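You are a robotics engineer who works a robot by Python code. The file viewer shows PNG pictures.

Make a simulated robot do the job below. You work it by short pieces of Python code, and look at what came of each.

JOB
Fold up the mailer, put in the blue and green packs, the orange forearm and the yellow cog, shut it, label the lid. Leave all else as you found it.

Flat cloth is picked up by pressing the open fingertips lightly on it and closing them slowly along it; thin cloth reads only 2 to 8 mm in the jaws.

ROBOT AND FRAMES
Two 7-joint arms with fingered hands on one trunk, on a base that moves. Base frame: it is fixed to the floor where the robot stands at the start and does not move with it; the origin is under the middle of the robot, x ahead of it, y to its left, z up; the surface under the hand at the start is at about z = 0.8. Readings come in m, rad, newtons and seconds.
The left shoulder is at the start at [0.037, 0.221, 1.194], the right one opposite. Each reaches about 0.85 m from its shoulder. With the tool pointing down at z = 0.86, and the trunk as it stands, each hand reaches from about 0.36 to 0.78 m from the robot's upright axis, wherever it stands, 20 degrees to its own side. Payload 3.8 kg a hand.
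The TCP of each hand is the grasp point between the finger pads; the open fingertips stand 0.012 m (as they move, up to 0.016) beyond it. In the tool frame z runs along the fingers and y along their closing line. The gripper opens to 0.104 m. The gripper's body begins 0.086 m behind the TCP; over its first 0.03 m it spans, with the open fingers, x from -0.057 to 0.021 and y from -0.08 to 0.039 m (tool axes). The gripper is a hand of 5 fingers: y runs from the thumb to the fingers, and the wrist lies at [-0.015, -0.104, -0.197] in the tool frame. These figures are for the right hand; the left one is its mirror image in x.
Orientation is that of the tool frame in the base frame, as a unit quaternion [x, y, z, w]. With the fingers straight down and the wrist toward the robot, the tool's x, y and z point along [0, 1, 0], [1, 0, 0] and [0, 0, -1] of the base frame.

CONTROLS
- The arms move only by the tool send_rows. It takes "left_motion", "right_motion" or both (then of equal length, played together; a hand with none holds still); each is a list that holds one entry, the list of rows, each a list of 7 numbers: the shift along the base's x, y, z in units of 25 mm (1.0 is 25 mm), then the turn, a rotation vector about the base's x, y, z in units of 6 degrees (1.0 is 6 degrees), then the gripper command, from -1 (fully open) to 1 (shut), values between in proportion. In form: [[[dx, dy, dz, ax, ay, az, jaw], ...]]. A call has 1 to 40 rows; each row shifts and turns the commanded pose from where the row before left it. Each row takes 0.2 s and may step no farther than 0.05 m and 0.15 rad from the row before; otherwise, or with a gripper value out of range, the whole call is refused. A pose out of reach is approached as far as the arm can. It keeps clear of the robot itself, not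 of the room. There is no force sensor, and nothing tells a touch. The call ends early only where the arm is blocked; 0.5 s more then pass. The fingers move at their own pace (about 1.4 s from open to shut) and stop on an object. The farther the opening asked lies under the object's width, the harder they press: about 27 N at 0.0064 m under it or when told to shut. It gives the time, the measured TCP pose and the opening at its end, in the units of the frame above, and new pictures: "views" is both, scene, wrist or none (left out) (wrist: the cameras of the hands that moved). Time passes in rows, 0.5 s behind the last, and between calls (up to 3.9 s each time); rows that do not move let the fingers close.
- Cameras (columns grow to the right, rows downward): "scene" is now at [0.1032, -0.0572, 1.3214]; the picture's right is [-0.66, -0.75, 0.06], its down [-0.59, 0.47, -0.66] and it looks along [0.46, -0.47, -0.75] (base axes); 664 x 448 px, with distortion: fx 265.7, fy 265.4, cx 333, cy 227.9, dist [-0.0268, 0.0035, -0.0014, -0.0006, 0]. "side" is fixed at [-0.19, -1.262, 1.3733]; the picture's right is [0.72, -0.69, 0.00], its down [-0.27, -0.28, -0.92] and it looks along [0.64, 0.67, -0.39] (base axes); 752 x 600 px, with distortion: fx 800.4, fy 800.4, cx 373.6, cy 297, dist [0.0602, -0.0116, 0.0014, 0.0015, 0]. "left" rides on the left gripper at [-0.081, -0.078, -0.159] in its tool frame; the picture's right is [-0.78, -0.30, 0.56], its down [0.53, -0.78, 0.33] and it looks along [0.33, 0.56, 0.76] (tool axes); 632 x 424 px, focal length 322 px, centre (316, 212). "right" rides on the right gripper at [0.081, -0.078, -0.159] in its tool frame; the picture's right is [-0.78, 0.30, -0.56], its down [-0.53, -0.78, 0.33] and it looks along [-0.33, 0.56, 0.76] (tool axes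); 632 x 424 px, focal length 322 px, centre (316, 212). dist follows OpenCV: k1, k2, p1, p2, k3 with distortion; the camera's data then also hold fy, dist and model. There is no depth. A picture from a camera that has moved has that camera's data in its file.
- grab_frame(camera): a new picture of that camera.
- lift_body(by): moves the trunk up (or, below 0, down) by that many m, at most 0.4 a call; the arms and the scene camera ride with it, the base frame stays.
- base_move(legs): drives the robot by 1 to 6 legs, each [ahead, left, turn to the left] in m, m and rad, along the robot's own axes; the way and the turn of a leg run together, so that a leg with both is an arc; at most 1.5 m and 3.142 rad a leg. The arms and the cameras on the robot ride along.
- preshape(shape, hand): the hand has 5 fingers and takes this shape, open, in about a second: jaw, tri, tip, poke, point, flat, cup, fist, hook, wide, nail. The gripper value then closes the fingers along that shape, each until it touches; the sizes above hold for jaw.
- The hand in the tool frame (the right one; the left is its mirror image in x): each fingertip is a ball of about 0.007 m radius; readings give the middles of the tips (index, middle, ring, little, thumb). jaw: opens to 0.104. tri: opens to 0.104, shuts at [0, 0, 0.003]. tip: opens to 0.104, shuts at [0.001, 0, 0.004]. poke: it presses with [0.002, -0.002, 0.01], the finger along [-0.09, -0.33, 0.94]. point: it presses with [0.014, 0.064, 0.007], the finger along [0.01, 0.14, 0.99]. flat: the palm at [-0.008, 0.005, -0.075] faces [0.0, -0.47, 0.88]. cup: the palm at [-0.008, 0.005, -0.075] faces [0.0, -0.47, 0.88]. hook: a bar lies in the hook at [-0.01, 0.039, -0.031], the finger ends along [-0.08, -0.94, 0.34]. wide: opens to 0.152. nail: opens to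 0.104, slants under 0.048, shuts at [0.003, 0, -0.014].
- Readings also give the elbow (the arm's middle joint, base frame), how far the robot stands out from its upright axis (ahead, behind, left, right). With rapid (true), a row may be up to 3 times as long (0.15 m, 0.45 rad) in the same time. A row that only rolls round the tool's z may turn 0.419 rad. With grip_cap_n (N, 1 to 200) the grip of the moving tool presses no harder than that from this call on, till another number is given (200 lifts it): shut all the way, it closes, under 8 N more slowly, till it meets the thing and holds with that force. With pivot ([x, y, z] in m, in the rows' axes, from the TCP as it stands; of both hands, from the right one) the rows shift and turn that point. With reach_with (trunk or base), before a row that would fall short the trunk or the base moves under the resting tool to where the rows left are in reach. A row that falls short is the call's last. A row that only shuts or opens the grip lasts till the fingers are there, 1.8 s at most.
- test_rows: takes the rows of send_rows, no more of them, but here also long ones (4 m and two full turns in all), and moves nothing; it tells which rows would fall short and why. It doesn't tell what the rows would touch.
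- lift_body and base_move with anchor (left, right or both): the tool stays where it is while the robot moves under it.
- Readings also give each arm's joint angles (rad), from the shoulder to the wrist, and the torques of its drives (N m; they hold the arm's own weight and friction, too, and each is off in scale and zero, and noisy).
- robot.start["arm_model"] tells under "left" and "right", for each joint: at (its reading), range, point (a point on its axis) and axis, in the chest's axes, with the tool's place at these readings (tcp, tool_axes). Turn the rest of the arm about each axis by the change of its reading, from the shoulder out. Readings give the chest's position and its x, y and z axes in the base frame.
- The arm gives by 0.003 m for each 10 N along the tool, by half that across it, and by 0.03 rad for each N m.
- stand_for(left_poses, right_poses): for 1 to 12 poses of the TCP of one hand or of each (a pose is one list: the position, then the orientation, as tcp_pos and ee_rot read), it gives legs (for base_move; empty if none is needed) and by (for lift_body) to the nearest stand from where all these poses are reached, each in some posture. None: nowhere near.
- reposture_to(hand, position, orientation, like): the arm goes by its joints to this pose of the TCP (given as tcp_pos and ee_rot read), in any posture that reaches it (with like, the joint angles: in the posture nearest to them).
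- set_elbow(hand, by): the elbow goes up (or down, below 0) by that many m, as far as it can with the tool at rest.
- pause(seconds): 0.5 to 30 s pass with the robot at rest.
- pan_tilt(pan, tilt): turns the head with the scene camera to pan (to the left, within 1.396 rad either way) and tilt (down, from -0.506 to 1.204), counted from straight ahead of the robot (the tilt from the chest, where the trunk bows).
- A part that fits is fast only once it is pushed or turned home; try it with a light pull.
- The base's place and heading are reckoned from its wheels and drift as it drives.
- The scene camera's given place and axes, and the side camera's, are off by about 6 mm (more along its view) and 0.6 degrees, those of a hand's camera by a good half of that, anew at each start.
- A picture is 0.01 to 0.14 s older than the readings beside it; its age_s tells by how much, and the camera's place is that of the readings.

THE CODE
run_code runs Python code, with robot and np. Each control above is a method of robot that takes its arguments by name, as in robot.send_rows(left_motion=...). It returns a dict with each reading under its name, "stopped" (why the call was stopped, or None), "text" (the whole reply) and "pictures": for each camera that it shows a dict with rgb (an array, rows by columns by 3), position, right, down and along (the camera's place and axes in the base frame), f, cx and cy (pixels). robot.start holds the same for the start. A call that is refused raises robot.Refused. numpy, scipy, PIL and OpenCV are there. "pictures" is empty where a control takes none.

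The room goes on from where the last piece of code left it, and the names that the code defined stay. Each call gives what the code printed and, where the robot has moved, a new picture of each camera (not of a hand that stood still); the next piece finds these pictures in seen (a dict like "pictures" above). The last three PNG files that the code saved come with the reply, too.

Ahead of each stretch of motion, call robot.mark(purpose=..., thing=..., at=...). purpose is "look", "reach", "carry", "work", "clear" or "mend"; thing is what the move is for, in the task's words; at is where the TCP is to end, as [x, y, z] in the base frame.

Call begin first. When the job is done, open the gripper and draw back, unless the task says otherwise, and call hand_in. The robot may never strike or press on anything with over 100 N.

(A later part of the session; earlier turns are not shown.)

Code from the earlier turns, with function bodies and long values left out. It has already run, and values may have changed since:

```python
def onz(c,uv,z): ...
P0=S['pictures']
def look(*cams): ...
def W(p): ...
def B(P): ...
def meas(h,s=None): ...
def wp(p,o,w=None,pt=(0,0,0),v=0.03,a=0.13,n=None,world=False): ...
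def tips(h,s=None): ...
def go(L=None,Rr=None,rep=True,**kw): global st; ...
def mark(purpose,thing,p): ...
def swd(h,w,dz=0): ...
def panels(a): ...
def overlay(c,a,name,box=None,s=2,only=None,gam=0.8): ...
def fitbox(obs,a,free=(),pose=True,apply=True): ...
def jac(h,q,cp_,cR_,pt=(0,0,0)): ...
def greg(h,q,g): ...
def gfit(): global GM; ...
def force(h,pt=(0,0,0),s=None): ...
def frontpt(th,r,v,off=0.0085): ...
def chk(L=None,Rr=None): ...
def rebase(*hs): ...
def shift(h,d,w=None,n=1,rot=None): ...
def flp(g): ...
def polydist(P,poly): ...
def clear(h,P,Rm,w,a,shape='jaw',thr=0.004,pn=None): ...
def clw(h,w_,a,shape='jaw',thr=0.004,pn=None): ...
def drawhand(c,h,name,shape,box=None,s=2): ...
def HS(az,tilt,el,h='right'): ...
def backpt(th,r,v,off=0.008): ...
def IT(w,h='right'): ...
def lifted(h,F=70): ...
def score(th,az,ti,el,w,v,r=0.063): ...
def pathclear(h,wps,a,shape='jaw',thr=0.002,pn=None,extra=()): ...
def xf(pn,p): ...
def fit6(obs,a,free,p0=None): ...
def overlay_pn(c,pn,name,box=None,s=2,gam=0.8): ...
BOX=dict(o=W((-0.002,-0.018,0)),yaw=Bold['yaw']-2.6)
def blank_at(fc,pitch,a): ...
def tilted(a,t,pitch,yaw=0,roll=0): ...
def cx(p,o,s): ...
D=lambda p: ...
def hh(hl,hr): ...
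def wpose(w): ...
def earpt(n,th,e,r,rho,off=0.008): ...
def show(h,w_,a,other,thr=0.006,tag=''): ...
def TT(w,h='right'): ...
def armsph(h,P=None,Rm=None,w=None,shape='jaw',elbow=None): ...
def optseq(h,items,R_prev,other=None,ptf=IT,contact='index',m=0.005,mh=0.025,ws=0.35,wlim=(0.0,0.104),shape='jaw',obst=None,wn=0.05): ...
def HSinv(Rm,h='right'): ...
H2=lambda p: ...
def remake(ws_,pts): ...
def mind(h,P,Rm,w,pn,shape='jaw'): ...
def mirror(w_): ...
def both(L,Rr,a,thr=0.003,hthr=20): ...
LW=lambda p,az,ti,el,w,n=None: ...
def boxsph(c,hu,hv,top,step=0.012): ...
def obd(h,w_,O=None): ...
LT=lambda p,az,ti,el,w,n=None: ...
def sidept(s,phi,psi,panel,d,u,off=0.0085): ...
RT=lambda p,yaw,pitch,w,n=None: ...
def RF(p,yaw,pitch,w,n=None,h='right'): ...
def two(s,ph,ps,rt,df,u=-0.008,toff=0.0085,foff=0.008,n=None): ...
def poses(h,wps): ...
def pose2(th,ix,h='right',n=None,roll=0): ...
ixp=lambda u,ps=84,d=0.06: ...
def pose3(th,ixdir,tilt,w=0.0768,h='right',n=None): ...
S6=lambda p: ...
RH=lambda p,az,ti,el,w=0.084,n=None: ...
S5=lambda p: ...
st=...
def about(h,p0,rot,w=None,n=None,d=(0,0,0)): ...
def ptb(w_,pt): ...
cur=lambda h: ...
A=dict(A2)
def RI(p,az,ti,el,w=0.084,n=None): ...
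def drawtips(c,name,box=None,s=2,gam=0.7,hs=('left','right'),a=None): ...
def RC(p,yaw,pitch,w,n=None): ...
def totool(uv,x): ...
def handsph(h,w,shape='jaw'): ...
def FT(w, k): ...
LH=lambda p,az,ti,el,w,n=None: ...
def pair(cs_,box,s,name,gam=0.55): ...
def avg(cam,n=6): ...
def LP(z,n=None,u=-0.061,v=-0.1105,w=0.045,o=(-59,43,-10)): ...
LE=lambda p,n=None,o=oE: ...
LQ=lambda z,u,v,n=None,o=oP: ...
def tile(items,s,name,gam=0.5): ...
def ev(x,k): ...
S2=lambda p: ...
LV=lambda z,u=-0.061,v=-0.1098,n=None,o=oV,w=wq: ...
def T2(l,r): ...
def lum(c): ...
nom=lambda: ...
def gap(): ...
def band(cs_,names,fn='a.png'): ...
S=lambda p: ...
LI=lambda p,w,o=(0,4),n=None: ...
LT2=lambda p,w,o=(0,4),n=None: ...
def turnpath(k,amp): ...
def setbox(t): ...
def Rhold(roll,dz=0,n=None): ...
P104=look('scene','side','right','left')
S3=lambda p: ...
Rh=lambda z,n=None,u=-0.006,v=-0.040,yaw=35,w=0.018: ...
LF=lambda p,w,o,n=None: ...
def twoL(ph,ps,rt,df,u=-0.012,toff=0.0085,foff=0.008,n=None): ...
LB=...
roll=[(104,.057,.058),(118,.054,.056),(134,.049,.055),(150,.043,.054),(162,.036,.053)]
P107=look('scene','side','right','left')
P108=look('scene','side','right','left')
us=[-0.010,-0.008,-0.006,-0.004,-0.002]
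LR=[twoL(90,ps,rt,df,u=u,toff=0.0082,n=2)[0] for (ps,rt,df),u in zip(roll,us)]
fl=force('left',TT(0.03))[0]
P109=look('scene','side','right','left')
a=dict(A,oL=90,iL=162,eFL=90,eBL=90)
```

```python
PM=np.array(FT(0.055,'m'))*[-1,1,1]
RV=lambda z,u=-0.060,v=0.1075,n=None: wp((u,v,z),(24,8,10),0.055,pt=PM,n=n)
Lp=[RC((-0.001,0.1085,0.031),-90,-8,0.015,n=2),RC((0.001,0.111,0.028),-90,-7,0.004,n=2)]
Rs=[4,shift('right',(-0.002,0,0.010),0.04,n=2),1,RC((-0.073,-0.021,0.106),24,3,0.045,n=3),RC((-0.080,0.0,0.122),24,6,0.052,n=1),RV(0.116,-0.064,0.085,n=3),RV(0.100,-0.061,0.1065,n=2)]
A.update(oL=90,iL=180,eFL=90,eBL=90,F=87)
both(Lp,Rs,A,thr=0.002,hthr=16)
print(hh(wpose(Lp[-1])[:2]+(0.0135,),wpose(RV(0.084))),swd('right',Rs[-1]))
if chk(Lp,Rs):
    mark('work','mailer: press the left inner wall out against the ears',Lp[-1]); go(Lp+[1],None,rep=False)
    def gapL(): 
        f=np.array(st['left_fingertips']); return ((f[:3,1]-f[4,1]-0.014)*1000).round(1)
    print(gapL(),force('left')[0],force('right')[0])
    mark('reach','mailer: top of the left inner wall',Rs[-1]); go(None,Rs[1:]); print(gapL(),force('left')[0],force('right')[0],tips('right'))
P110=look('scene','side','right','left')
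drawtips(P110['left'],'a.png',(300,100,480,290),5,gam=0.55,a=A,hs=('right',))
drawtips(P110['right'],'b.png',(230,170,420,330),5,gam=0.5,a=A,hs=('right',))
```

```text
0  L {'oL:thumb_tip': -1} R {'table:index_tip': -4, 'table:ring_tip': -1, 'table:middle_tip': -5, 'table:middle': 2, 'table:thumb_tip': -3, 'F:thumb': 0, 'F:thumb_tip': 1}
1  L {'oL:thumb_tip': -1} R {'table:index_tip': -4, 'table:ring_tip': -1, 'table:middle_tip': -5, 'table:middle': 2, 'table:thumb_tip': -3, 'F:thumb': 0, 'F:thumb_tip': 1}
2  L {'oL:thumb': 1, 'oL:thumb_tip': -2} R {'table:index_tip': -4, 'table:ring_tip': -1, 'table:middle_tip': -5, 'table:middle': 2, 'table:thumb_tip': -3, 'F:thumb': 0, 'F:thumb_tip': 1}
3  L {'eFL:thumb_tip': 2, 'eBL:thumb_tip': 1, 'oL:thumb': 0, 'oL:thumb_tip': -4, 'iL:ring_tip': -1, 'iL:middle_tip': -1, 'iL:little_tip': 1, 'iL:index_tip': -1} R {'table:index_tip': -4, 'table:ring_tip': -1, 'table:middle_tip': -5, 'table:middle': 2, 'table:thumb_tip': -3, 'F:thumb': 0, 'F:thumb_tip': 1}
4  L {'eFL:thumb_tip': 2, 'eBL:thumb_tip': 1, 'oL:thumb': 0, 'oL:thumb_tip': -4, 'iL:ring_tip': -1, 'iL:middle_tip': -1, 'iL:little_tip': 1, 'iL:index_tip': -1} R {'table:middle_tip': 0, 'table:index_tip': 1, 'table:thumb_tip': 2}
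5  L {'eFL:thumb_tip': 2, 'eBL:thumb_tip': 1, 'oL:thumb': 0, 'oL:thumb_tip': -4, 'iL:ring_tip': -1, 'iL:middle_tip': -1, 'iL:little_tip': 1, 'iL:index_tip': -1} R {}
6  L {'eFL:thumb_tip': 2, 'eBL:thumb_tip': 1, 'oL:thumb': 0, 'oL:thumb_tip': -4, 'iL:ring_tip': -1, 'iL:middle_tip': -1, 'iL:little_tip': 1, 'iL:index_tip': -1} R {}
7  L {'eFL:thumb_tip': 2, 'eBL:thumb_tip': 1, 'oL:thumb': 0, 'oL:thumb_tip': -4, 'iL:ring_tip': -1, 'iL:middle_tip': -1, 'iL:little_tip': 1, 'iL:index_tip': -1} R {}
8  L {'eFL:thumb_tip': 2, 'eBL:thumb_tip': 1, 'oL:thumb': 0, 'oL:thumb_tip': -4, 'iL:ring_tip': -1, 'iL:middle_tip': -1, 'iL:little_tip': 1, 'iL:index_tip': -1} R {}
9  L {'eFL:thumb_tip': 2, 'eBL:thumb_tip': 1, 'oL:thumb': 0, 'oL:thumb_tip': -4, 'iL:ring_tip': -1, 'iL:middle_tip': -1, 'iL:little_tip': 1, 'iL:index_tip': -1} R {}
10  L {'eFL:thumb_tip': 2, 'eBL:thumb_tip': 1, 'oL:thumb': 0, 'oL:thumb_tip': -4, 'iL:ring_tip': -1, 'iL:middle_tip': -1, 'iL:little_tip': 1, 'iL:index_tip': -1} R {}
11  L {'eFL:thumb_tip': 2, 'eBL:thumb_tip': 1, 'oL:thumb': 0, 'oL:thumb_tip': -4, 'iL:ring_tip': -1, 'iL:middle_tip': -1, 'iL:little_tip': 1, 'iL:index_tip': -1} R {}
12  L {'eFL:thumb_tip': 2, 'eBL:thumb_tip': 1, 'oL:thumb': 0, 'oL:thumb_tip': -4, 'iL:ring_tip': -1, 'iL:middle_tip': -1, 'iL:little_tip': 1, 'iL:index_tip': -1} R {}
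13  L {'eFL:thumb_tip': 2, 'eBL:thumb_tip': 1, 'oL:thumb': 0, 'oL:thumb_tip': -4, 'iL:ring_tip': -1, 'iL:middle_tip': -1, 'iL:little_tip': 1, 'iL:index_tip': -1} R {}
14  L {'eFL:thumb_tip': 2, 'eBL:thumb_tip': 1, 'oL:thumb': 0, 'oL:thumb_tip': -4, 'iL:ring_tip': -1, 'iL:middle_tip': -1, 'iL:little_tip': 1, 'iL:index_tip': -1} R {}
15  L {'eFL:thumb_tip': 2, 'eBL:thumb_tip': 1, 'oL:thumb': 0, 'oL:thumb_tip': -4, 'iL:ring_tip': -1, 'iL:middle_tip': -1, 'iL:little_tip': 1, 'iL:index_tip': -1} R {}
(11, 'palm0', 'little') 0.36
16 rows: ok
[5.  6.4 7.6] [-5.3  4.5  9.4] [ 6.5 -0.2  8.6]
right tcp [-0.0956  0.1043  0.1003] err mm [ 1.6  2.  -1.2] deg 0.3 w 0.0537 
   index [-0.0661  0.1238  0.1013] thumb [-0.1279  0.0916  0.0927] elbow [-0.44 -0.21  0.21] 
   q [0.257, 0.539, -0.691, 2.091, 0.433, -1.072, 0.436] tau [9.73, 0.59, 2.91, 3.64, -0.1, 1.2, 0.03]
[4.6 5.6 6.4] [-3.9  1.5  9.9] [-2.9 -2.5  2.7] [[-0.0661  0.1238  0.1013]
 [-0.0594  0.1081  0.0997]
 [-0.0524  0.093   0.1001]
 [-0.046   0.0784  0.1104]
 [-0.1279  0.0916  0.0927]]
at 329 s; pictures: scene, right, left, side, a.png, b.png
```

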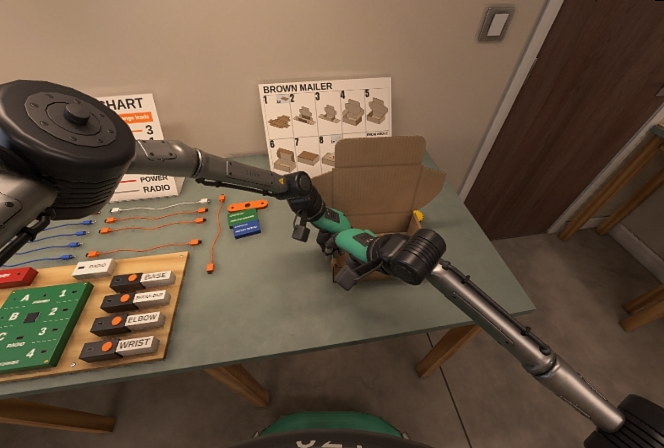

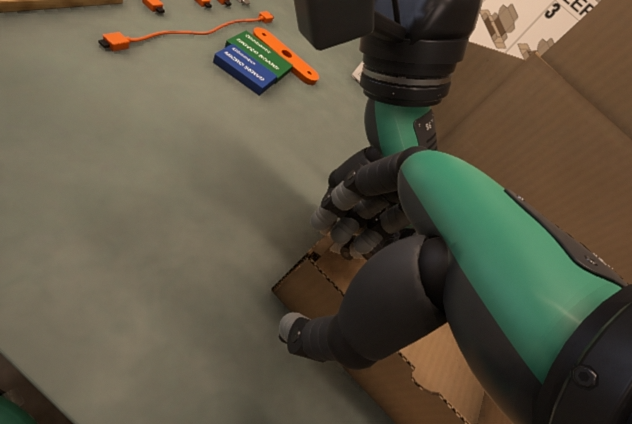

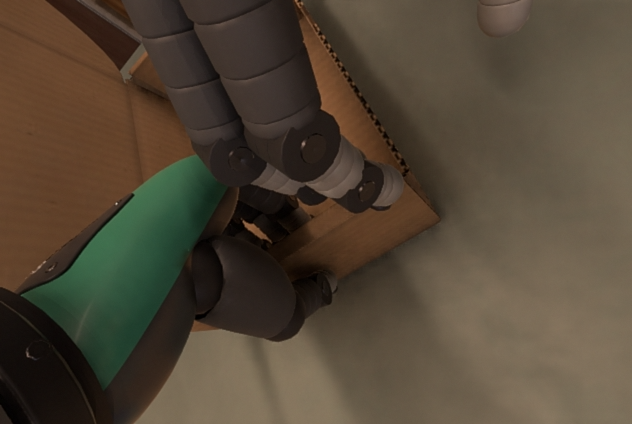

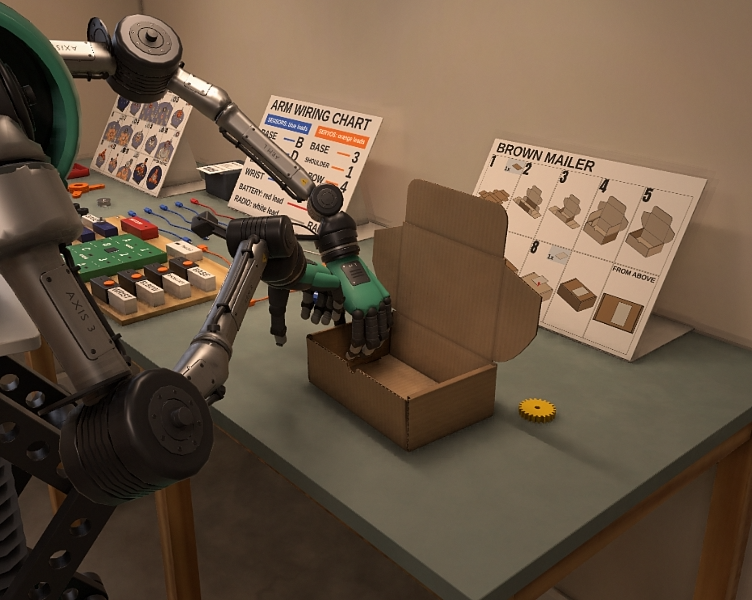

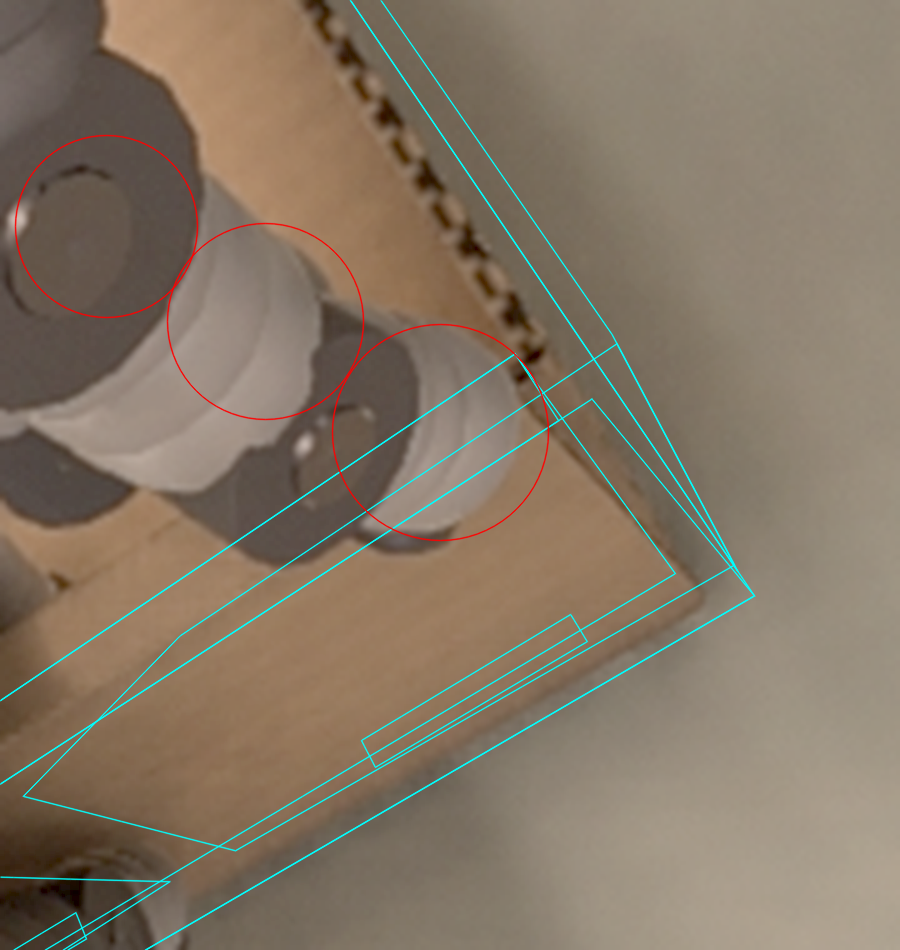

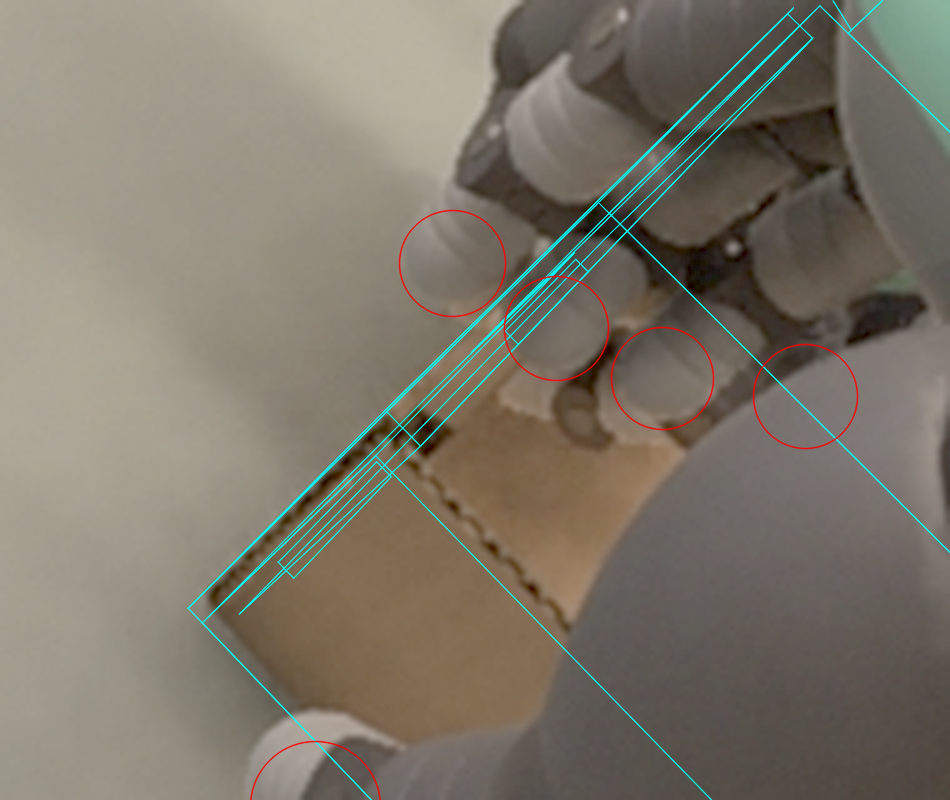

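```python
cr=avg('right',6); overlay(cr,None,'a.png',(290,220,360,290),14,gam=0.45)
f=lambda p,z:B(onz(P110['right'],cx(p,(230,170),5),0.8014+z))
print(f((455,428),0.081),f((515,365),0.081),f((208,602),0.001),f((390,412),0.0765),f((405,462),0.0765))
f=lambda p,z:B(onz(P110['left'],cx(p,(300,100),5),0.8014+z))
print(f((706,594),0.001),f((60,590),0.081),f((180,520),0.081))
print(B(meas('right')[0]+meas('right')[1]@PM))
```

```text
[-0.0688  0.1079  0.081 ] [-0.0526  0.1079  0.081 ] [-0.0705  0.1147  0.001 ] [-0.0714  0.1158  0.0765] [-0.0756  0.1095  0.0765]
[-0.0696  0.1135  0.001 ] [-0.0283  0.1065  0.081 ] [-0.0411  0.1076  0.081 ]
[-0.0594  0.1085  0.0987]
at 329 s; pictures: a.png
```

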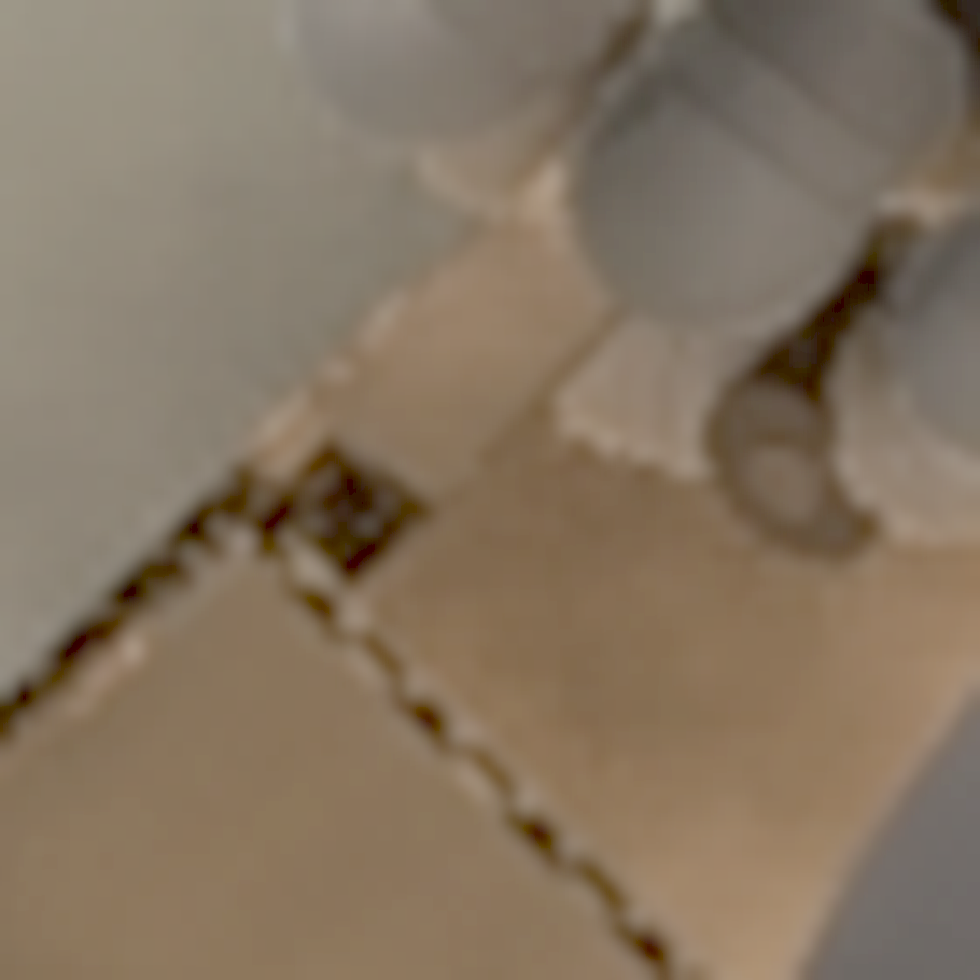

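```python
nomR=lambda: B(meas('right')[0]+meas('right')[1]@PM)
S_=[RV(0.086,-0.061,0.107,n=2),RV(0.068,-0.062,0.1065,n=3)]
mark('work','mailer: press the top of the left inner wall down',S_[-1])
go(None,S_,rep=False); fz=force('right')[0]; print(nomR(),tips('right')[1],fz,force('left')[0],gapL())
z=0.068-(39-fz[2])*(0.086-0.068)/max(fz[2]-2,10); z=max(z,0.056); print(z)
if 0.105<tips('right')[1][1]<0.113 and tips('right')[1][2]>0.08:
    go(None,[RV(z,-0.063,0.1062,n=2),1],rep=False); print(nomR(),tips('right')[1],force('right')[0],force('left')[0],gapL())
    P111=look('side','right','left')
    go([shift('left',(0,-0.002,0.002),0.032,n=3),2],None,rep=False); print(nomR(),tips('right')[1],force('right')[0],force('left')[0],gapL())
P112=look('scene','side','right','left')
pair([P110['right'],P111['right'],P112['right']],(260,200,380,310),4,'a.png',gam=0.5)
pair([P110['side'],P112['side']],(295,270,415,400),5,'b.png',gam=0.5)
```

```text
[-0.0579  0.109   0.0834] [-0.0588  0.109   0.0865] [ 9.7  5.8 15.4] [-1.6  1.2  7.8] [4.6 6.5 6.4]
0.056
[-0.0575  0.1099  0.0827] [-0.0594  0.1084  0.0844] [17.6 10.5 25.5] [0.5 0.9 5.1] [3.4 5.3 4.9]
[-0.0581  0.1102  0.0821] [-0.0588  0.1088  0.0841] [16.3 11.1 25.1] [-0.5  0.  -1. ] [32.  32.2 32. ]
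at 334 s; pictures: scene, right, left, side, a.png, b.png
```

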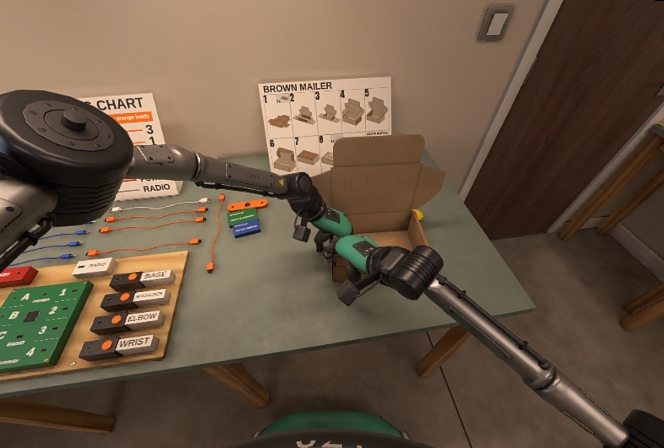

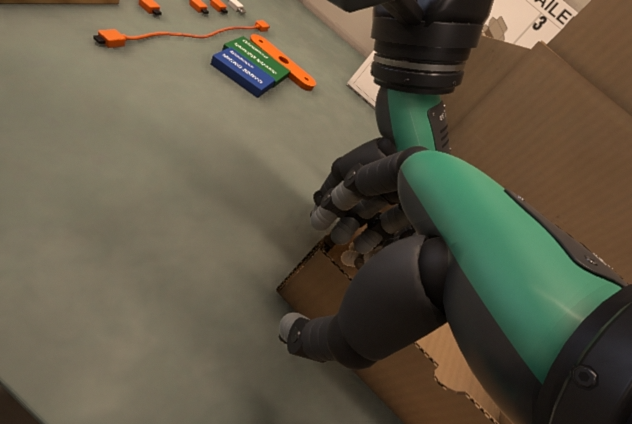

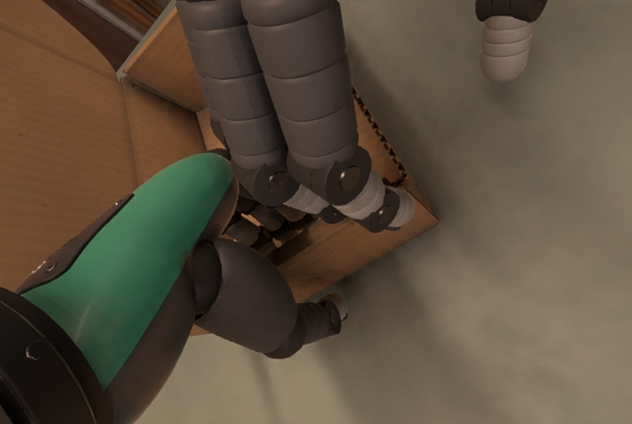

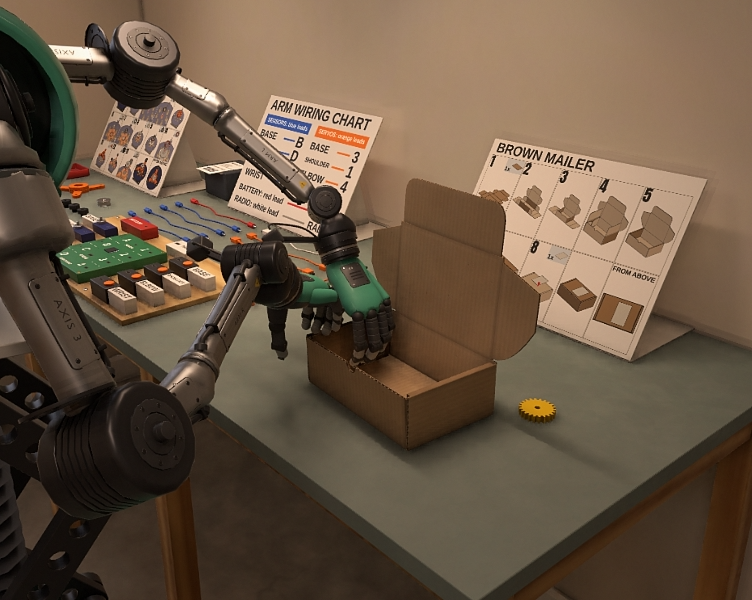

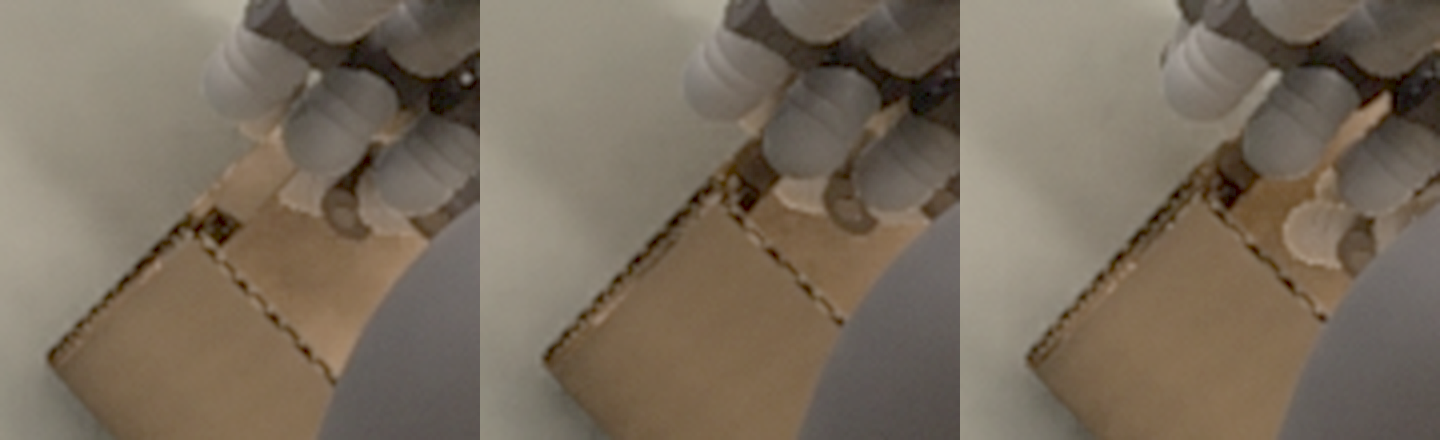

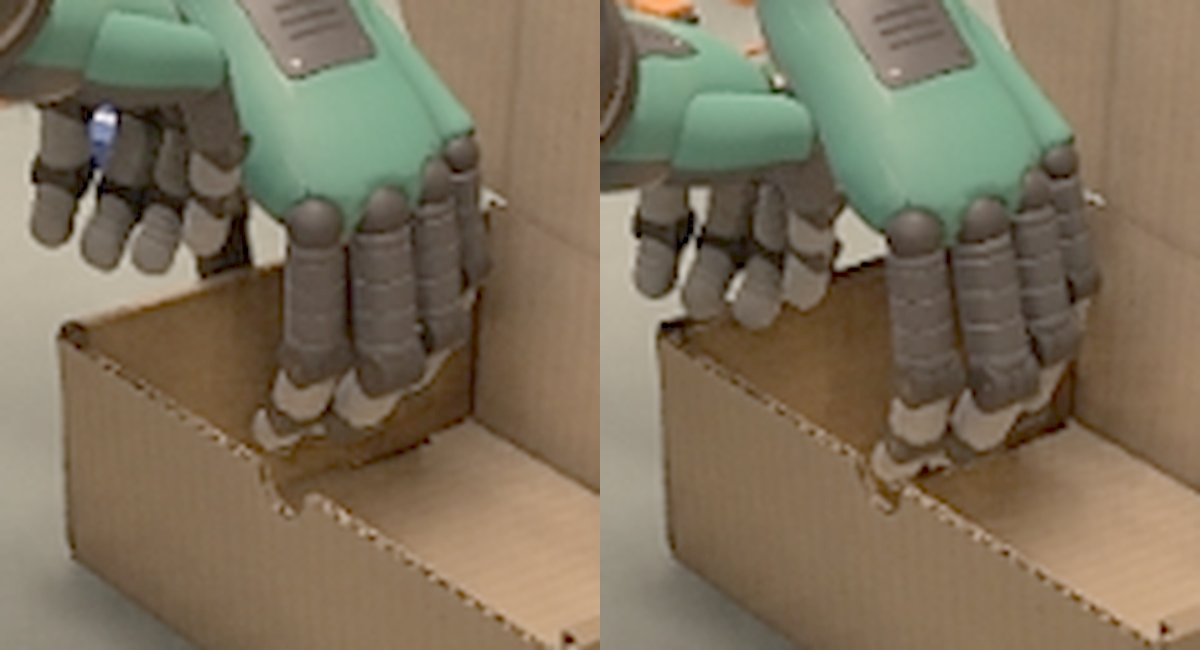

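```python
S_=[RV(0.086,-0.061,0.1065,n=3),RV(0.125,-0.072,0.085,n=2)]
mark('clear','mailer: check that the left tabs hold',S_[-1])
go(None,S_+[1],rep=False); print(force('right')[0],force('left')[0])
P113={n:avg(n,4) for n in ('scene','side','right','left')}
pair([P110['side'],P113['side']],(295,270,415,400),5,'a.png',gam=0.5)
overlay(P113['left'],None,'b.png',(280,100,480,290),5,gam=0.55)
overlay(P113['right'],None,'c.png',(200,170,420,350),5,gam=0.5)
```

```text
[-2.2 -1.2  2.2] [-0.4 -0.4 -1. ]
at 336 s; pictures: scene, right, left, side, a.png, b.png, c.png
```

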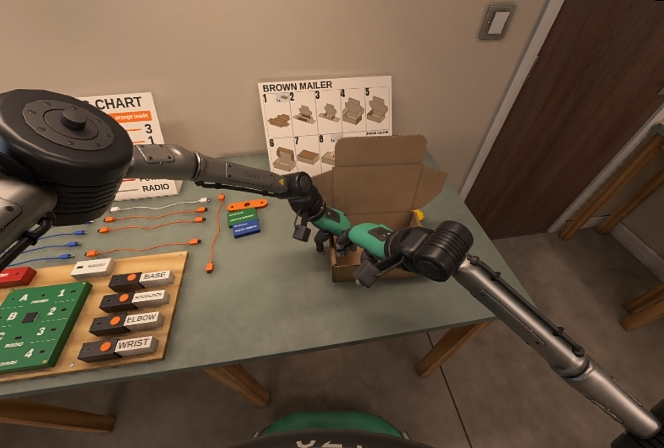

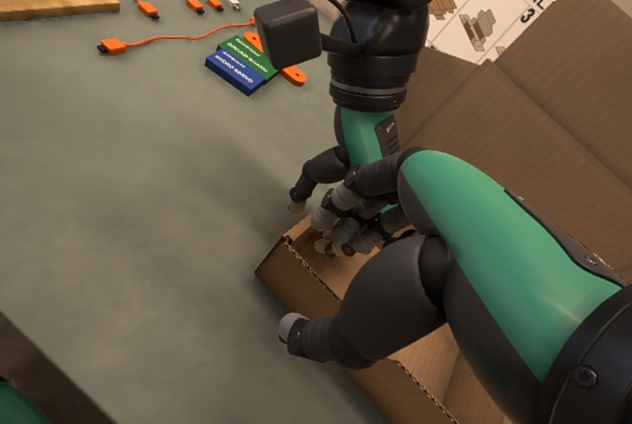

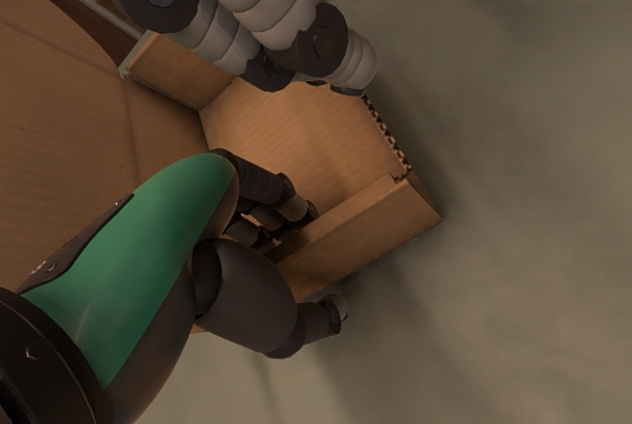

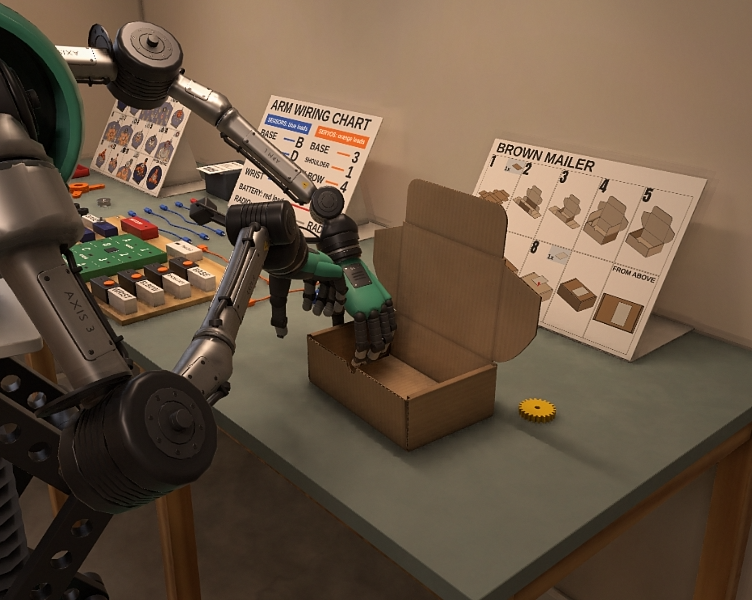

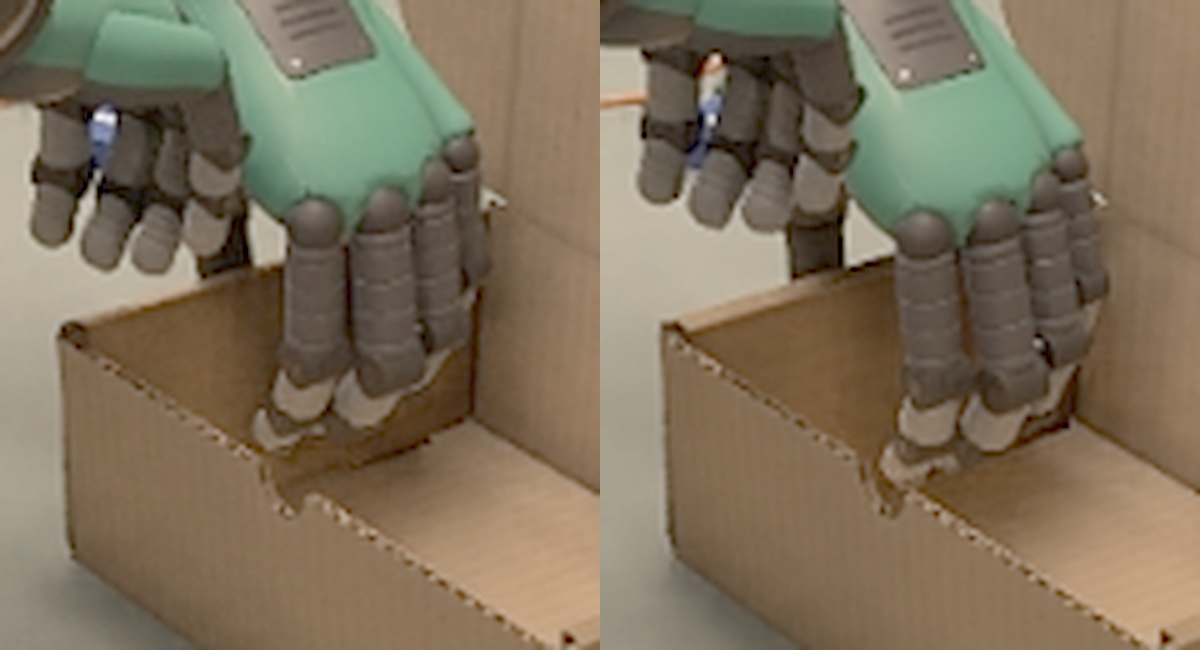

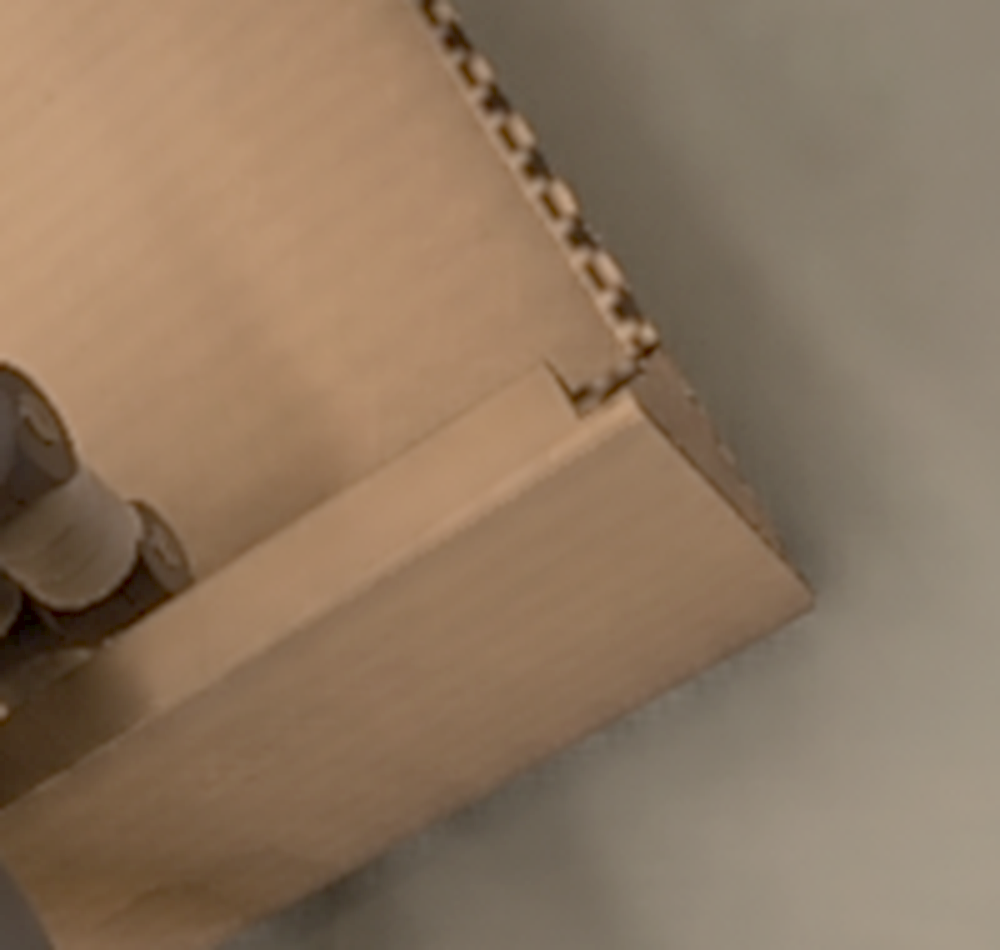

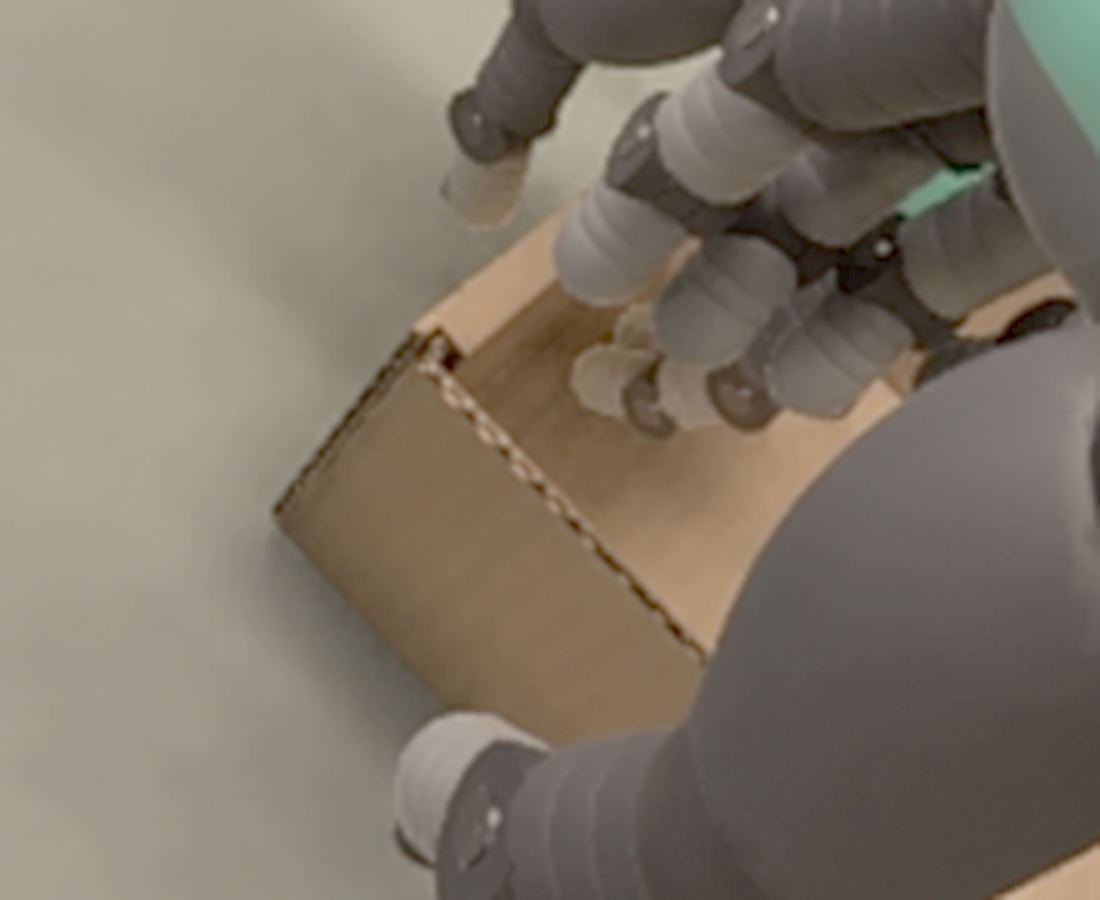

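```python
sd=P113['side']; cs=P113['scene']
overlay(sd,None,'a.png',(0,300,300,600),3.5,gam=0.55)
overlay(P0['side'],None,'b.png',None,1.5,gam=0.6)
tile([(cs,(215,185,275,245)),(P113['right'],(195,25,315,85)[:2]+(315,85))],9,'c.png',gam=0.7)
print(onz(sd,(537.5,407),0.8134), st['text'][-420:])
```

```text
[ 0.6302 -0.7358  0.8134] -0.26, 1.1, 0.08]
right_elbow: [0.0534, -0.7407, 1.0177]
right joints allow a turn about the tool's z of: [1.571, -3.665]
trunk travel left (down, up): [-0.329, 0.127]
robot x, y, heading: [0.0374, -0.3527, -0.206]
stands out: [0.573, 0.371, 0.363, 0.449]
chest position: [0.0219, -0.3496, 1.2576]
chest axes: [[0.9777, -0.2051, -0.0444], [0.2053, 0.9787, -0.0001], [0.0435, -0.0091, 0.999]]
head pan, tilt: [0.0, 0.799]
at 336 s; pictures: a.png, b.png, c.png
```

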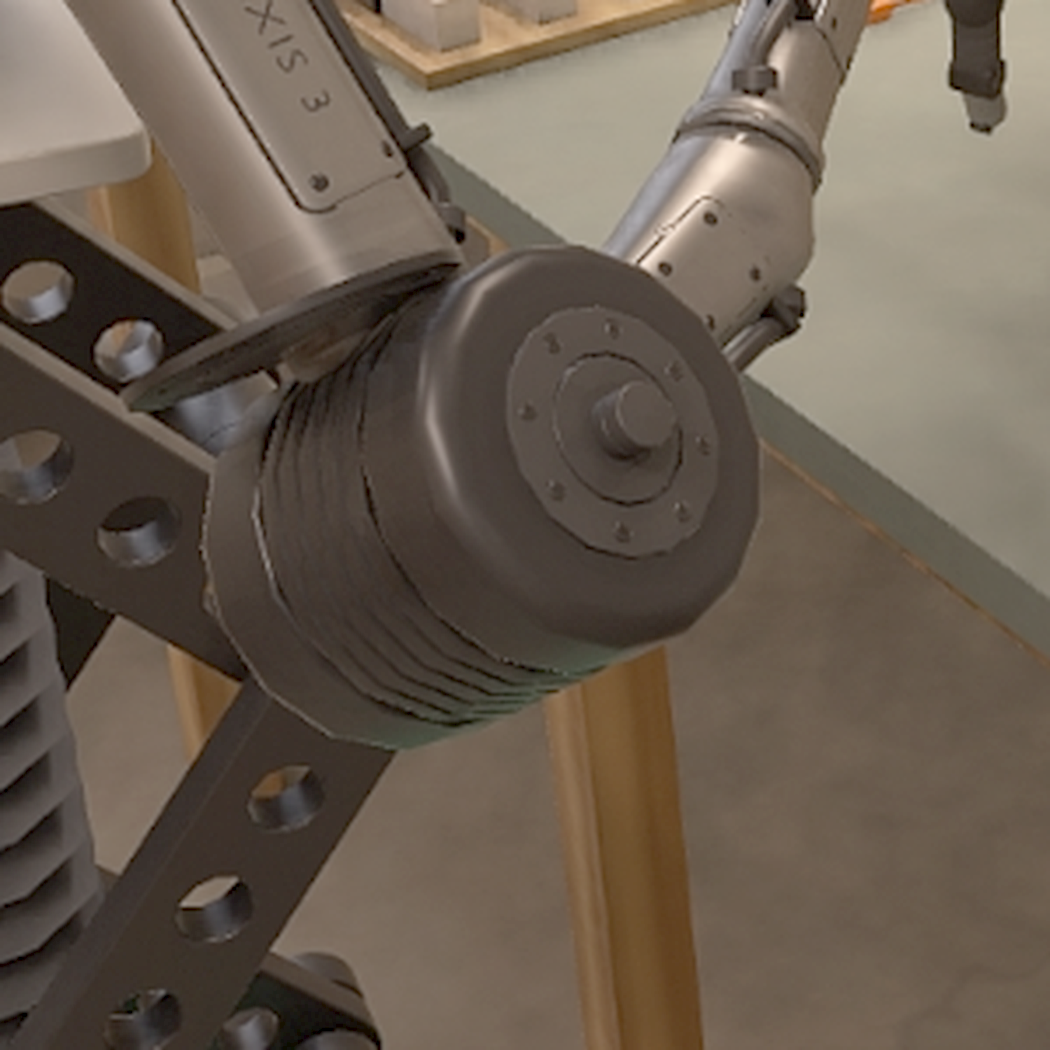

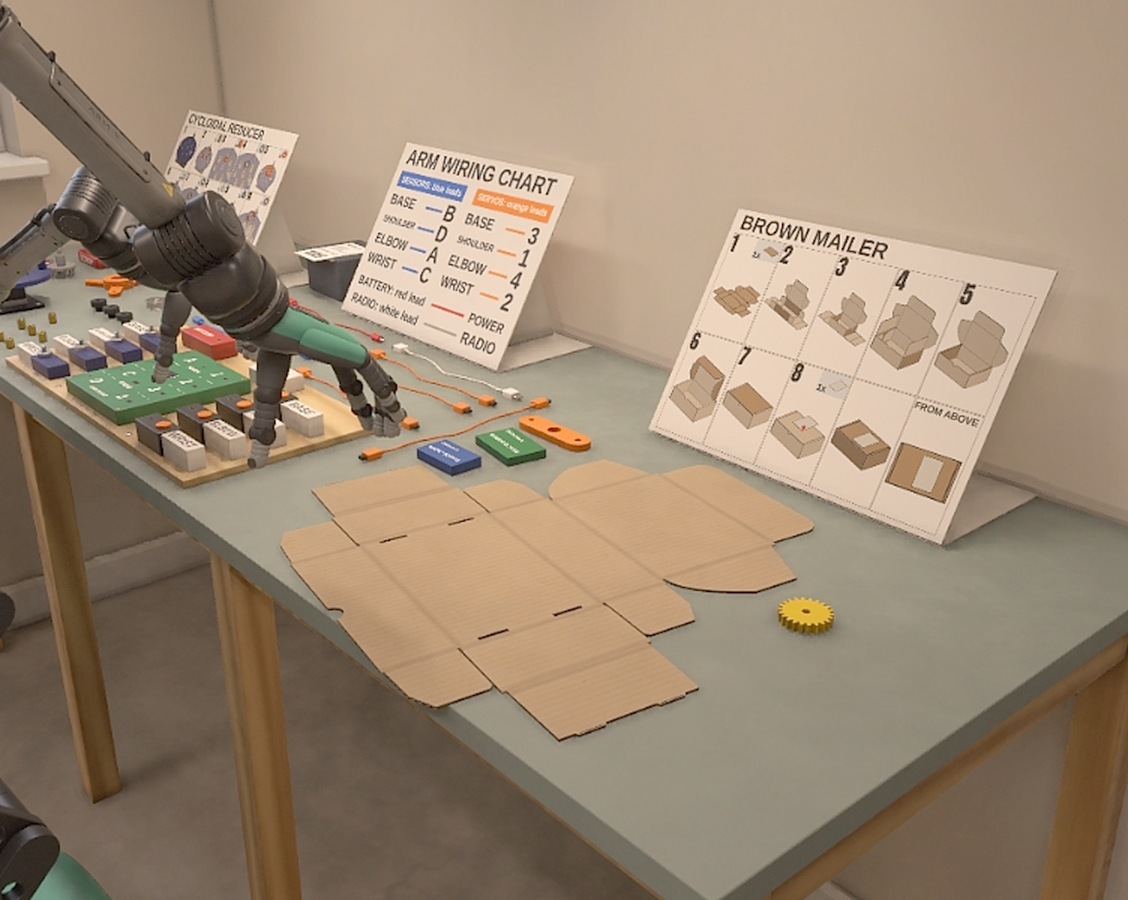

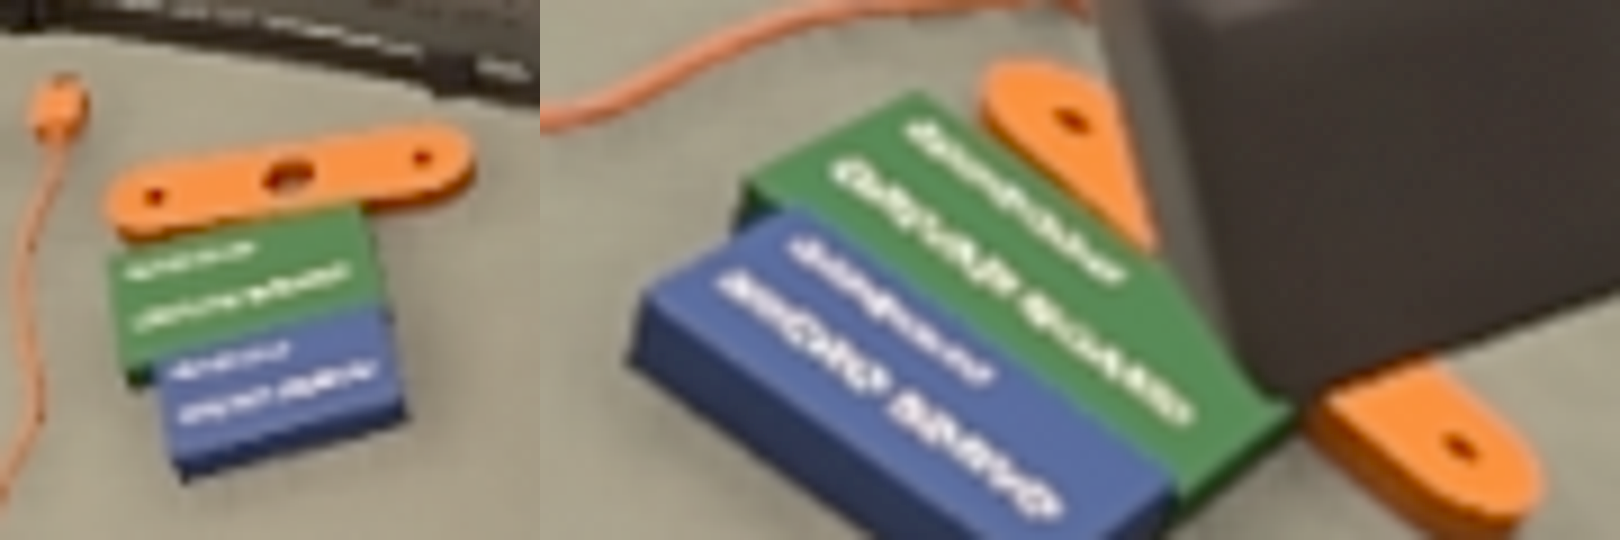

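```python
overlay(P110['right'],None,'a.png',(200,15,330,100),9,gam=0.7)
overlay(P104['side'],None,'b.png',(295,265,375,320),14,gam=0.7)
overlay(P113['scene'],None,'c.png',(220,195,275,245),18,gam=0.7)
```

```text
at 336 s; pictures: a.png, b.png, c.png
```

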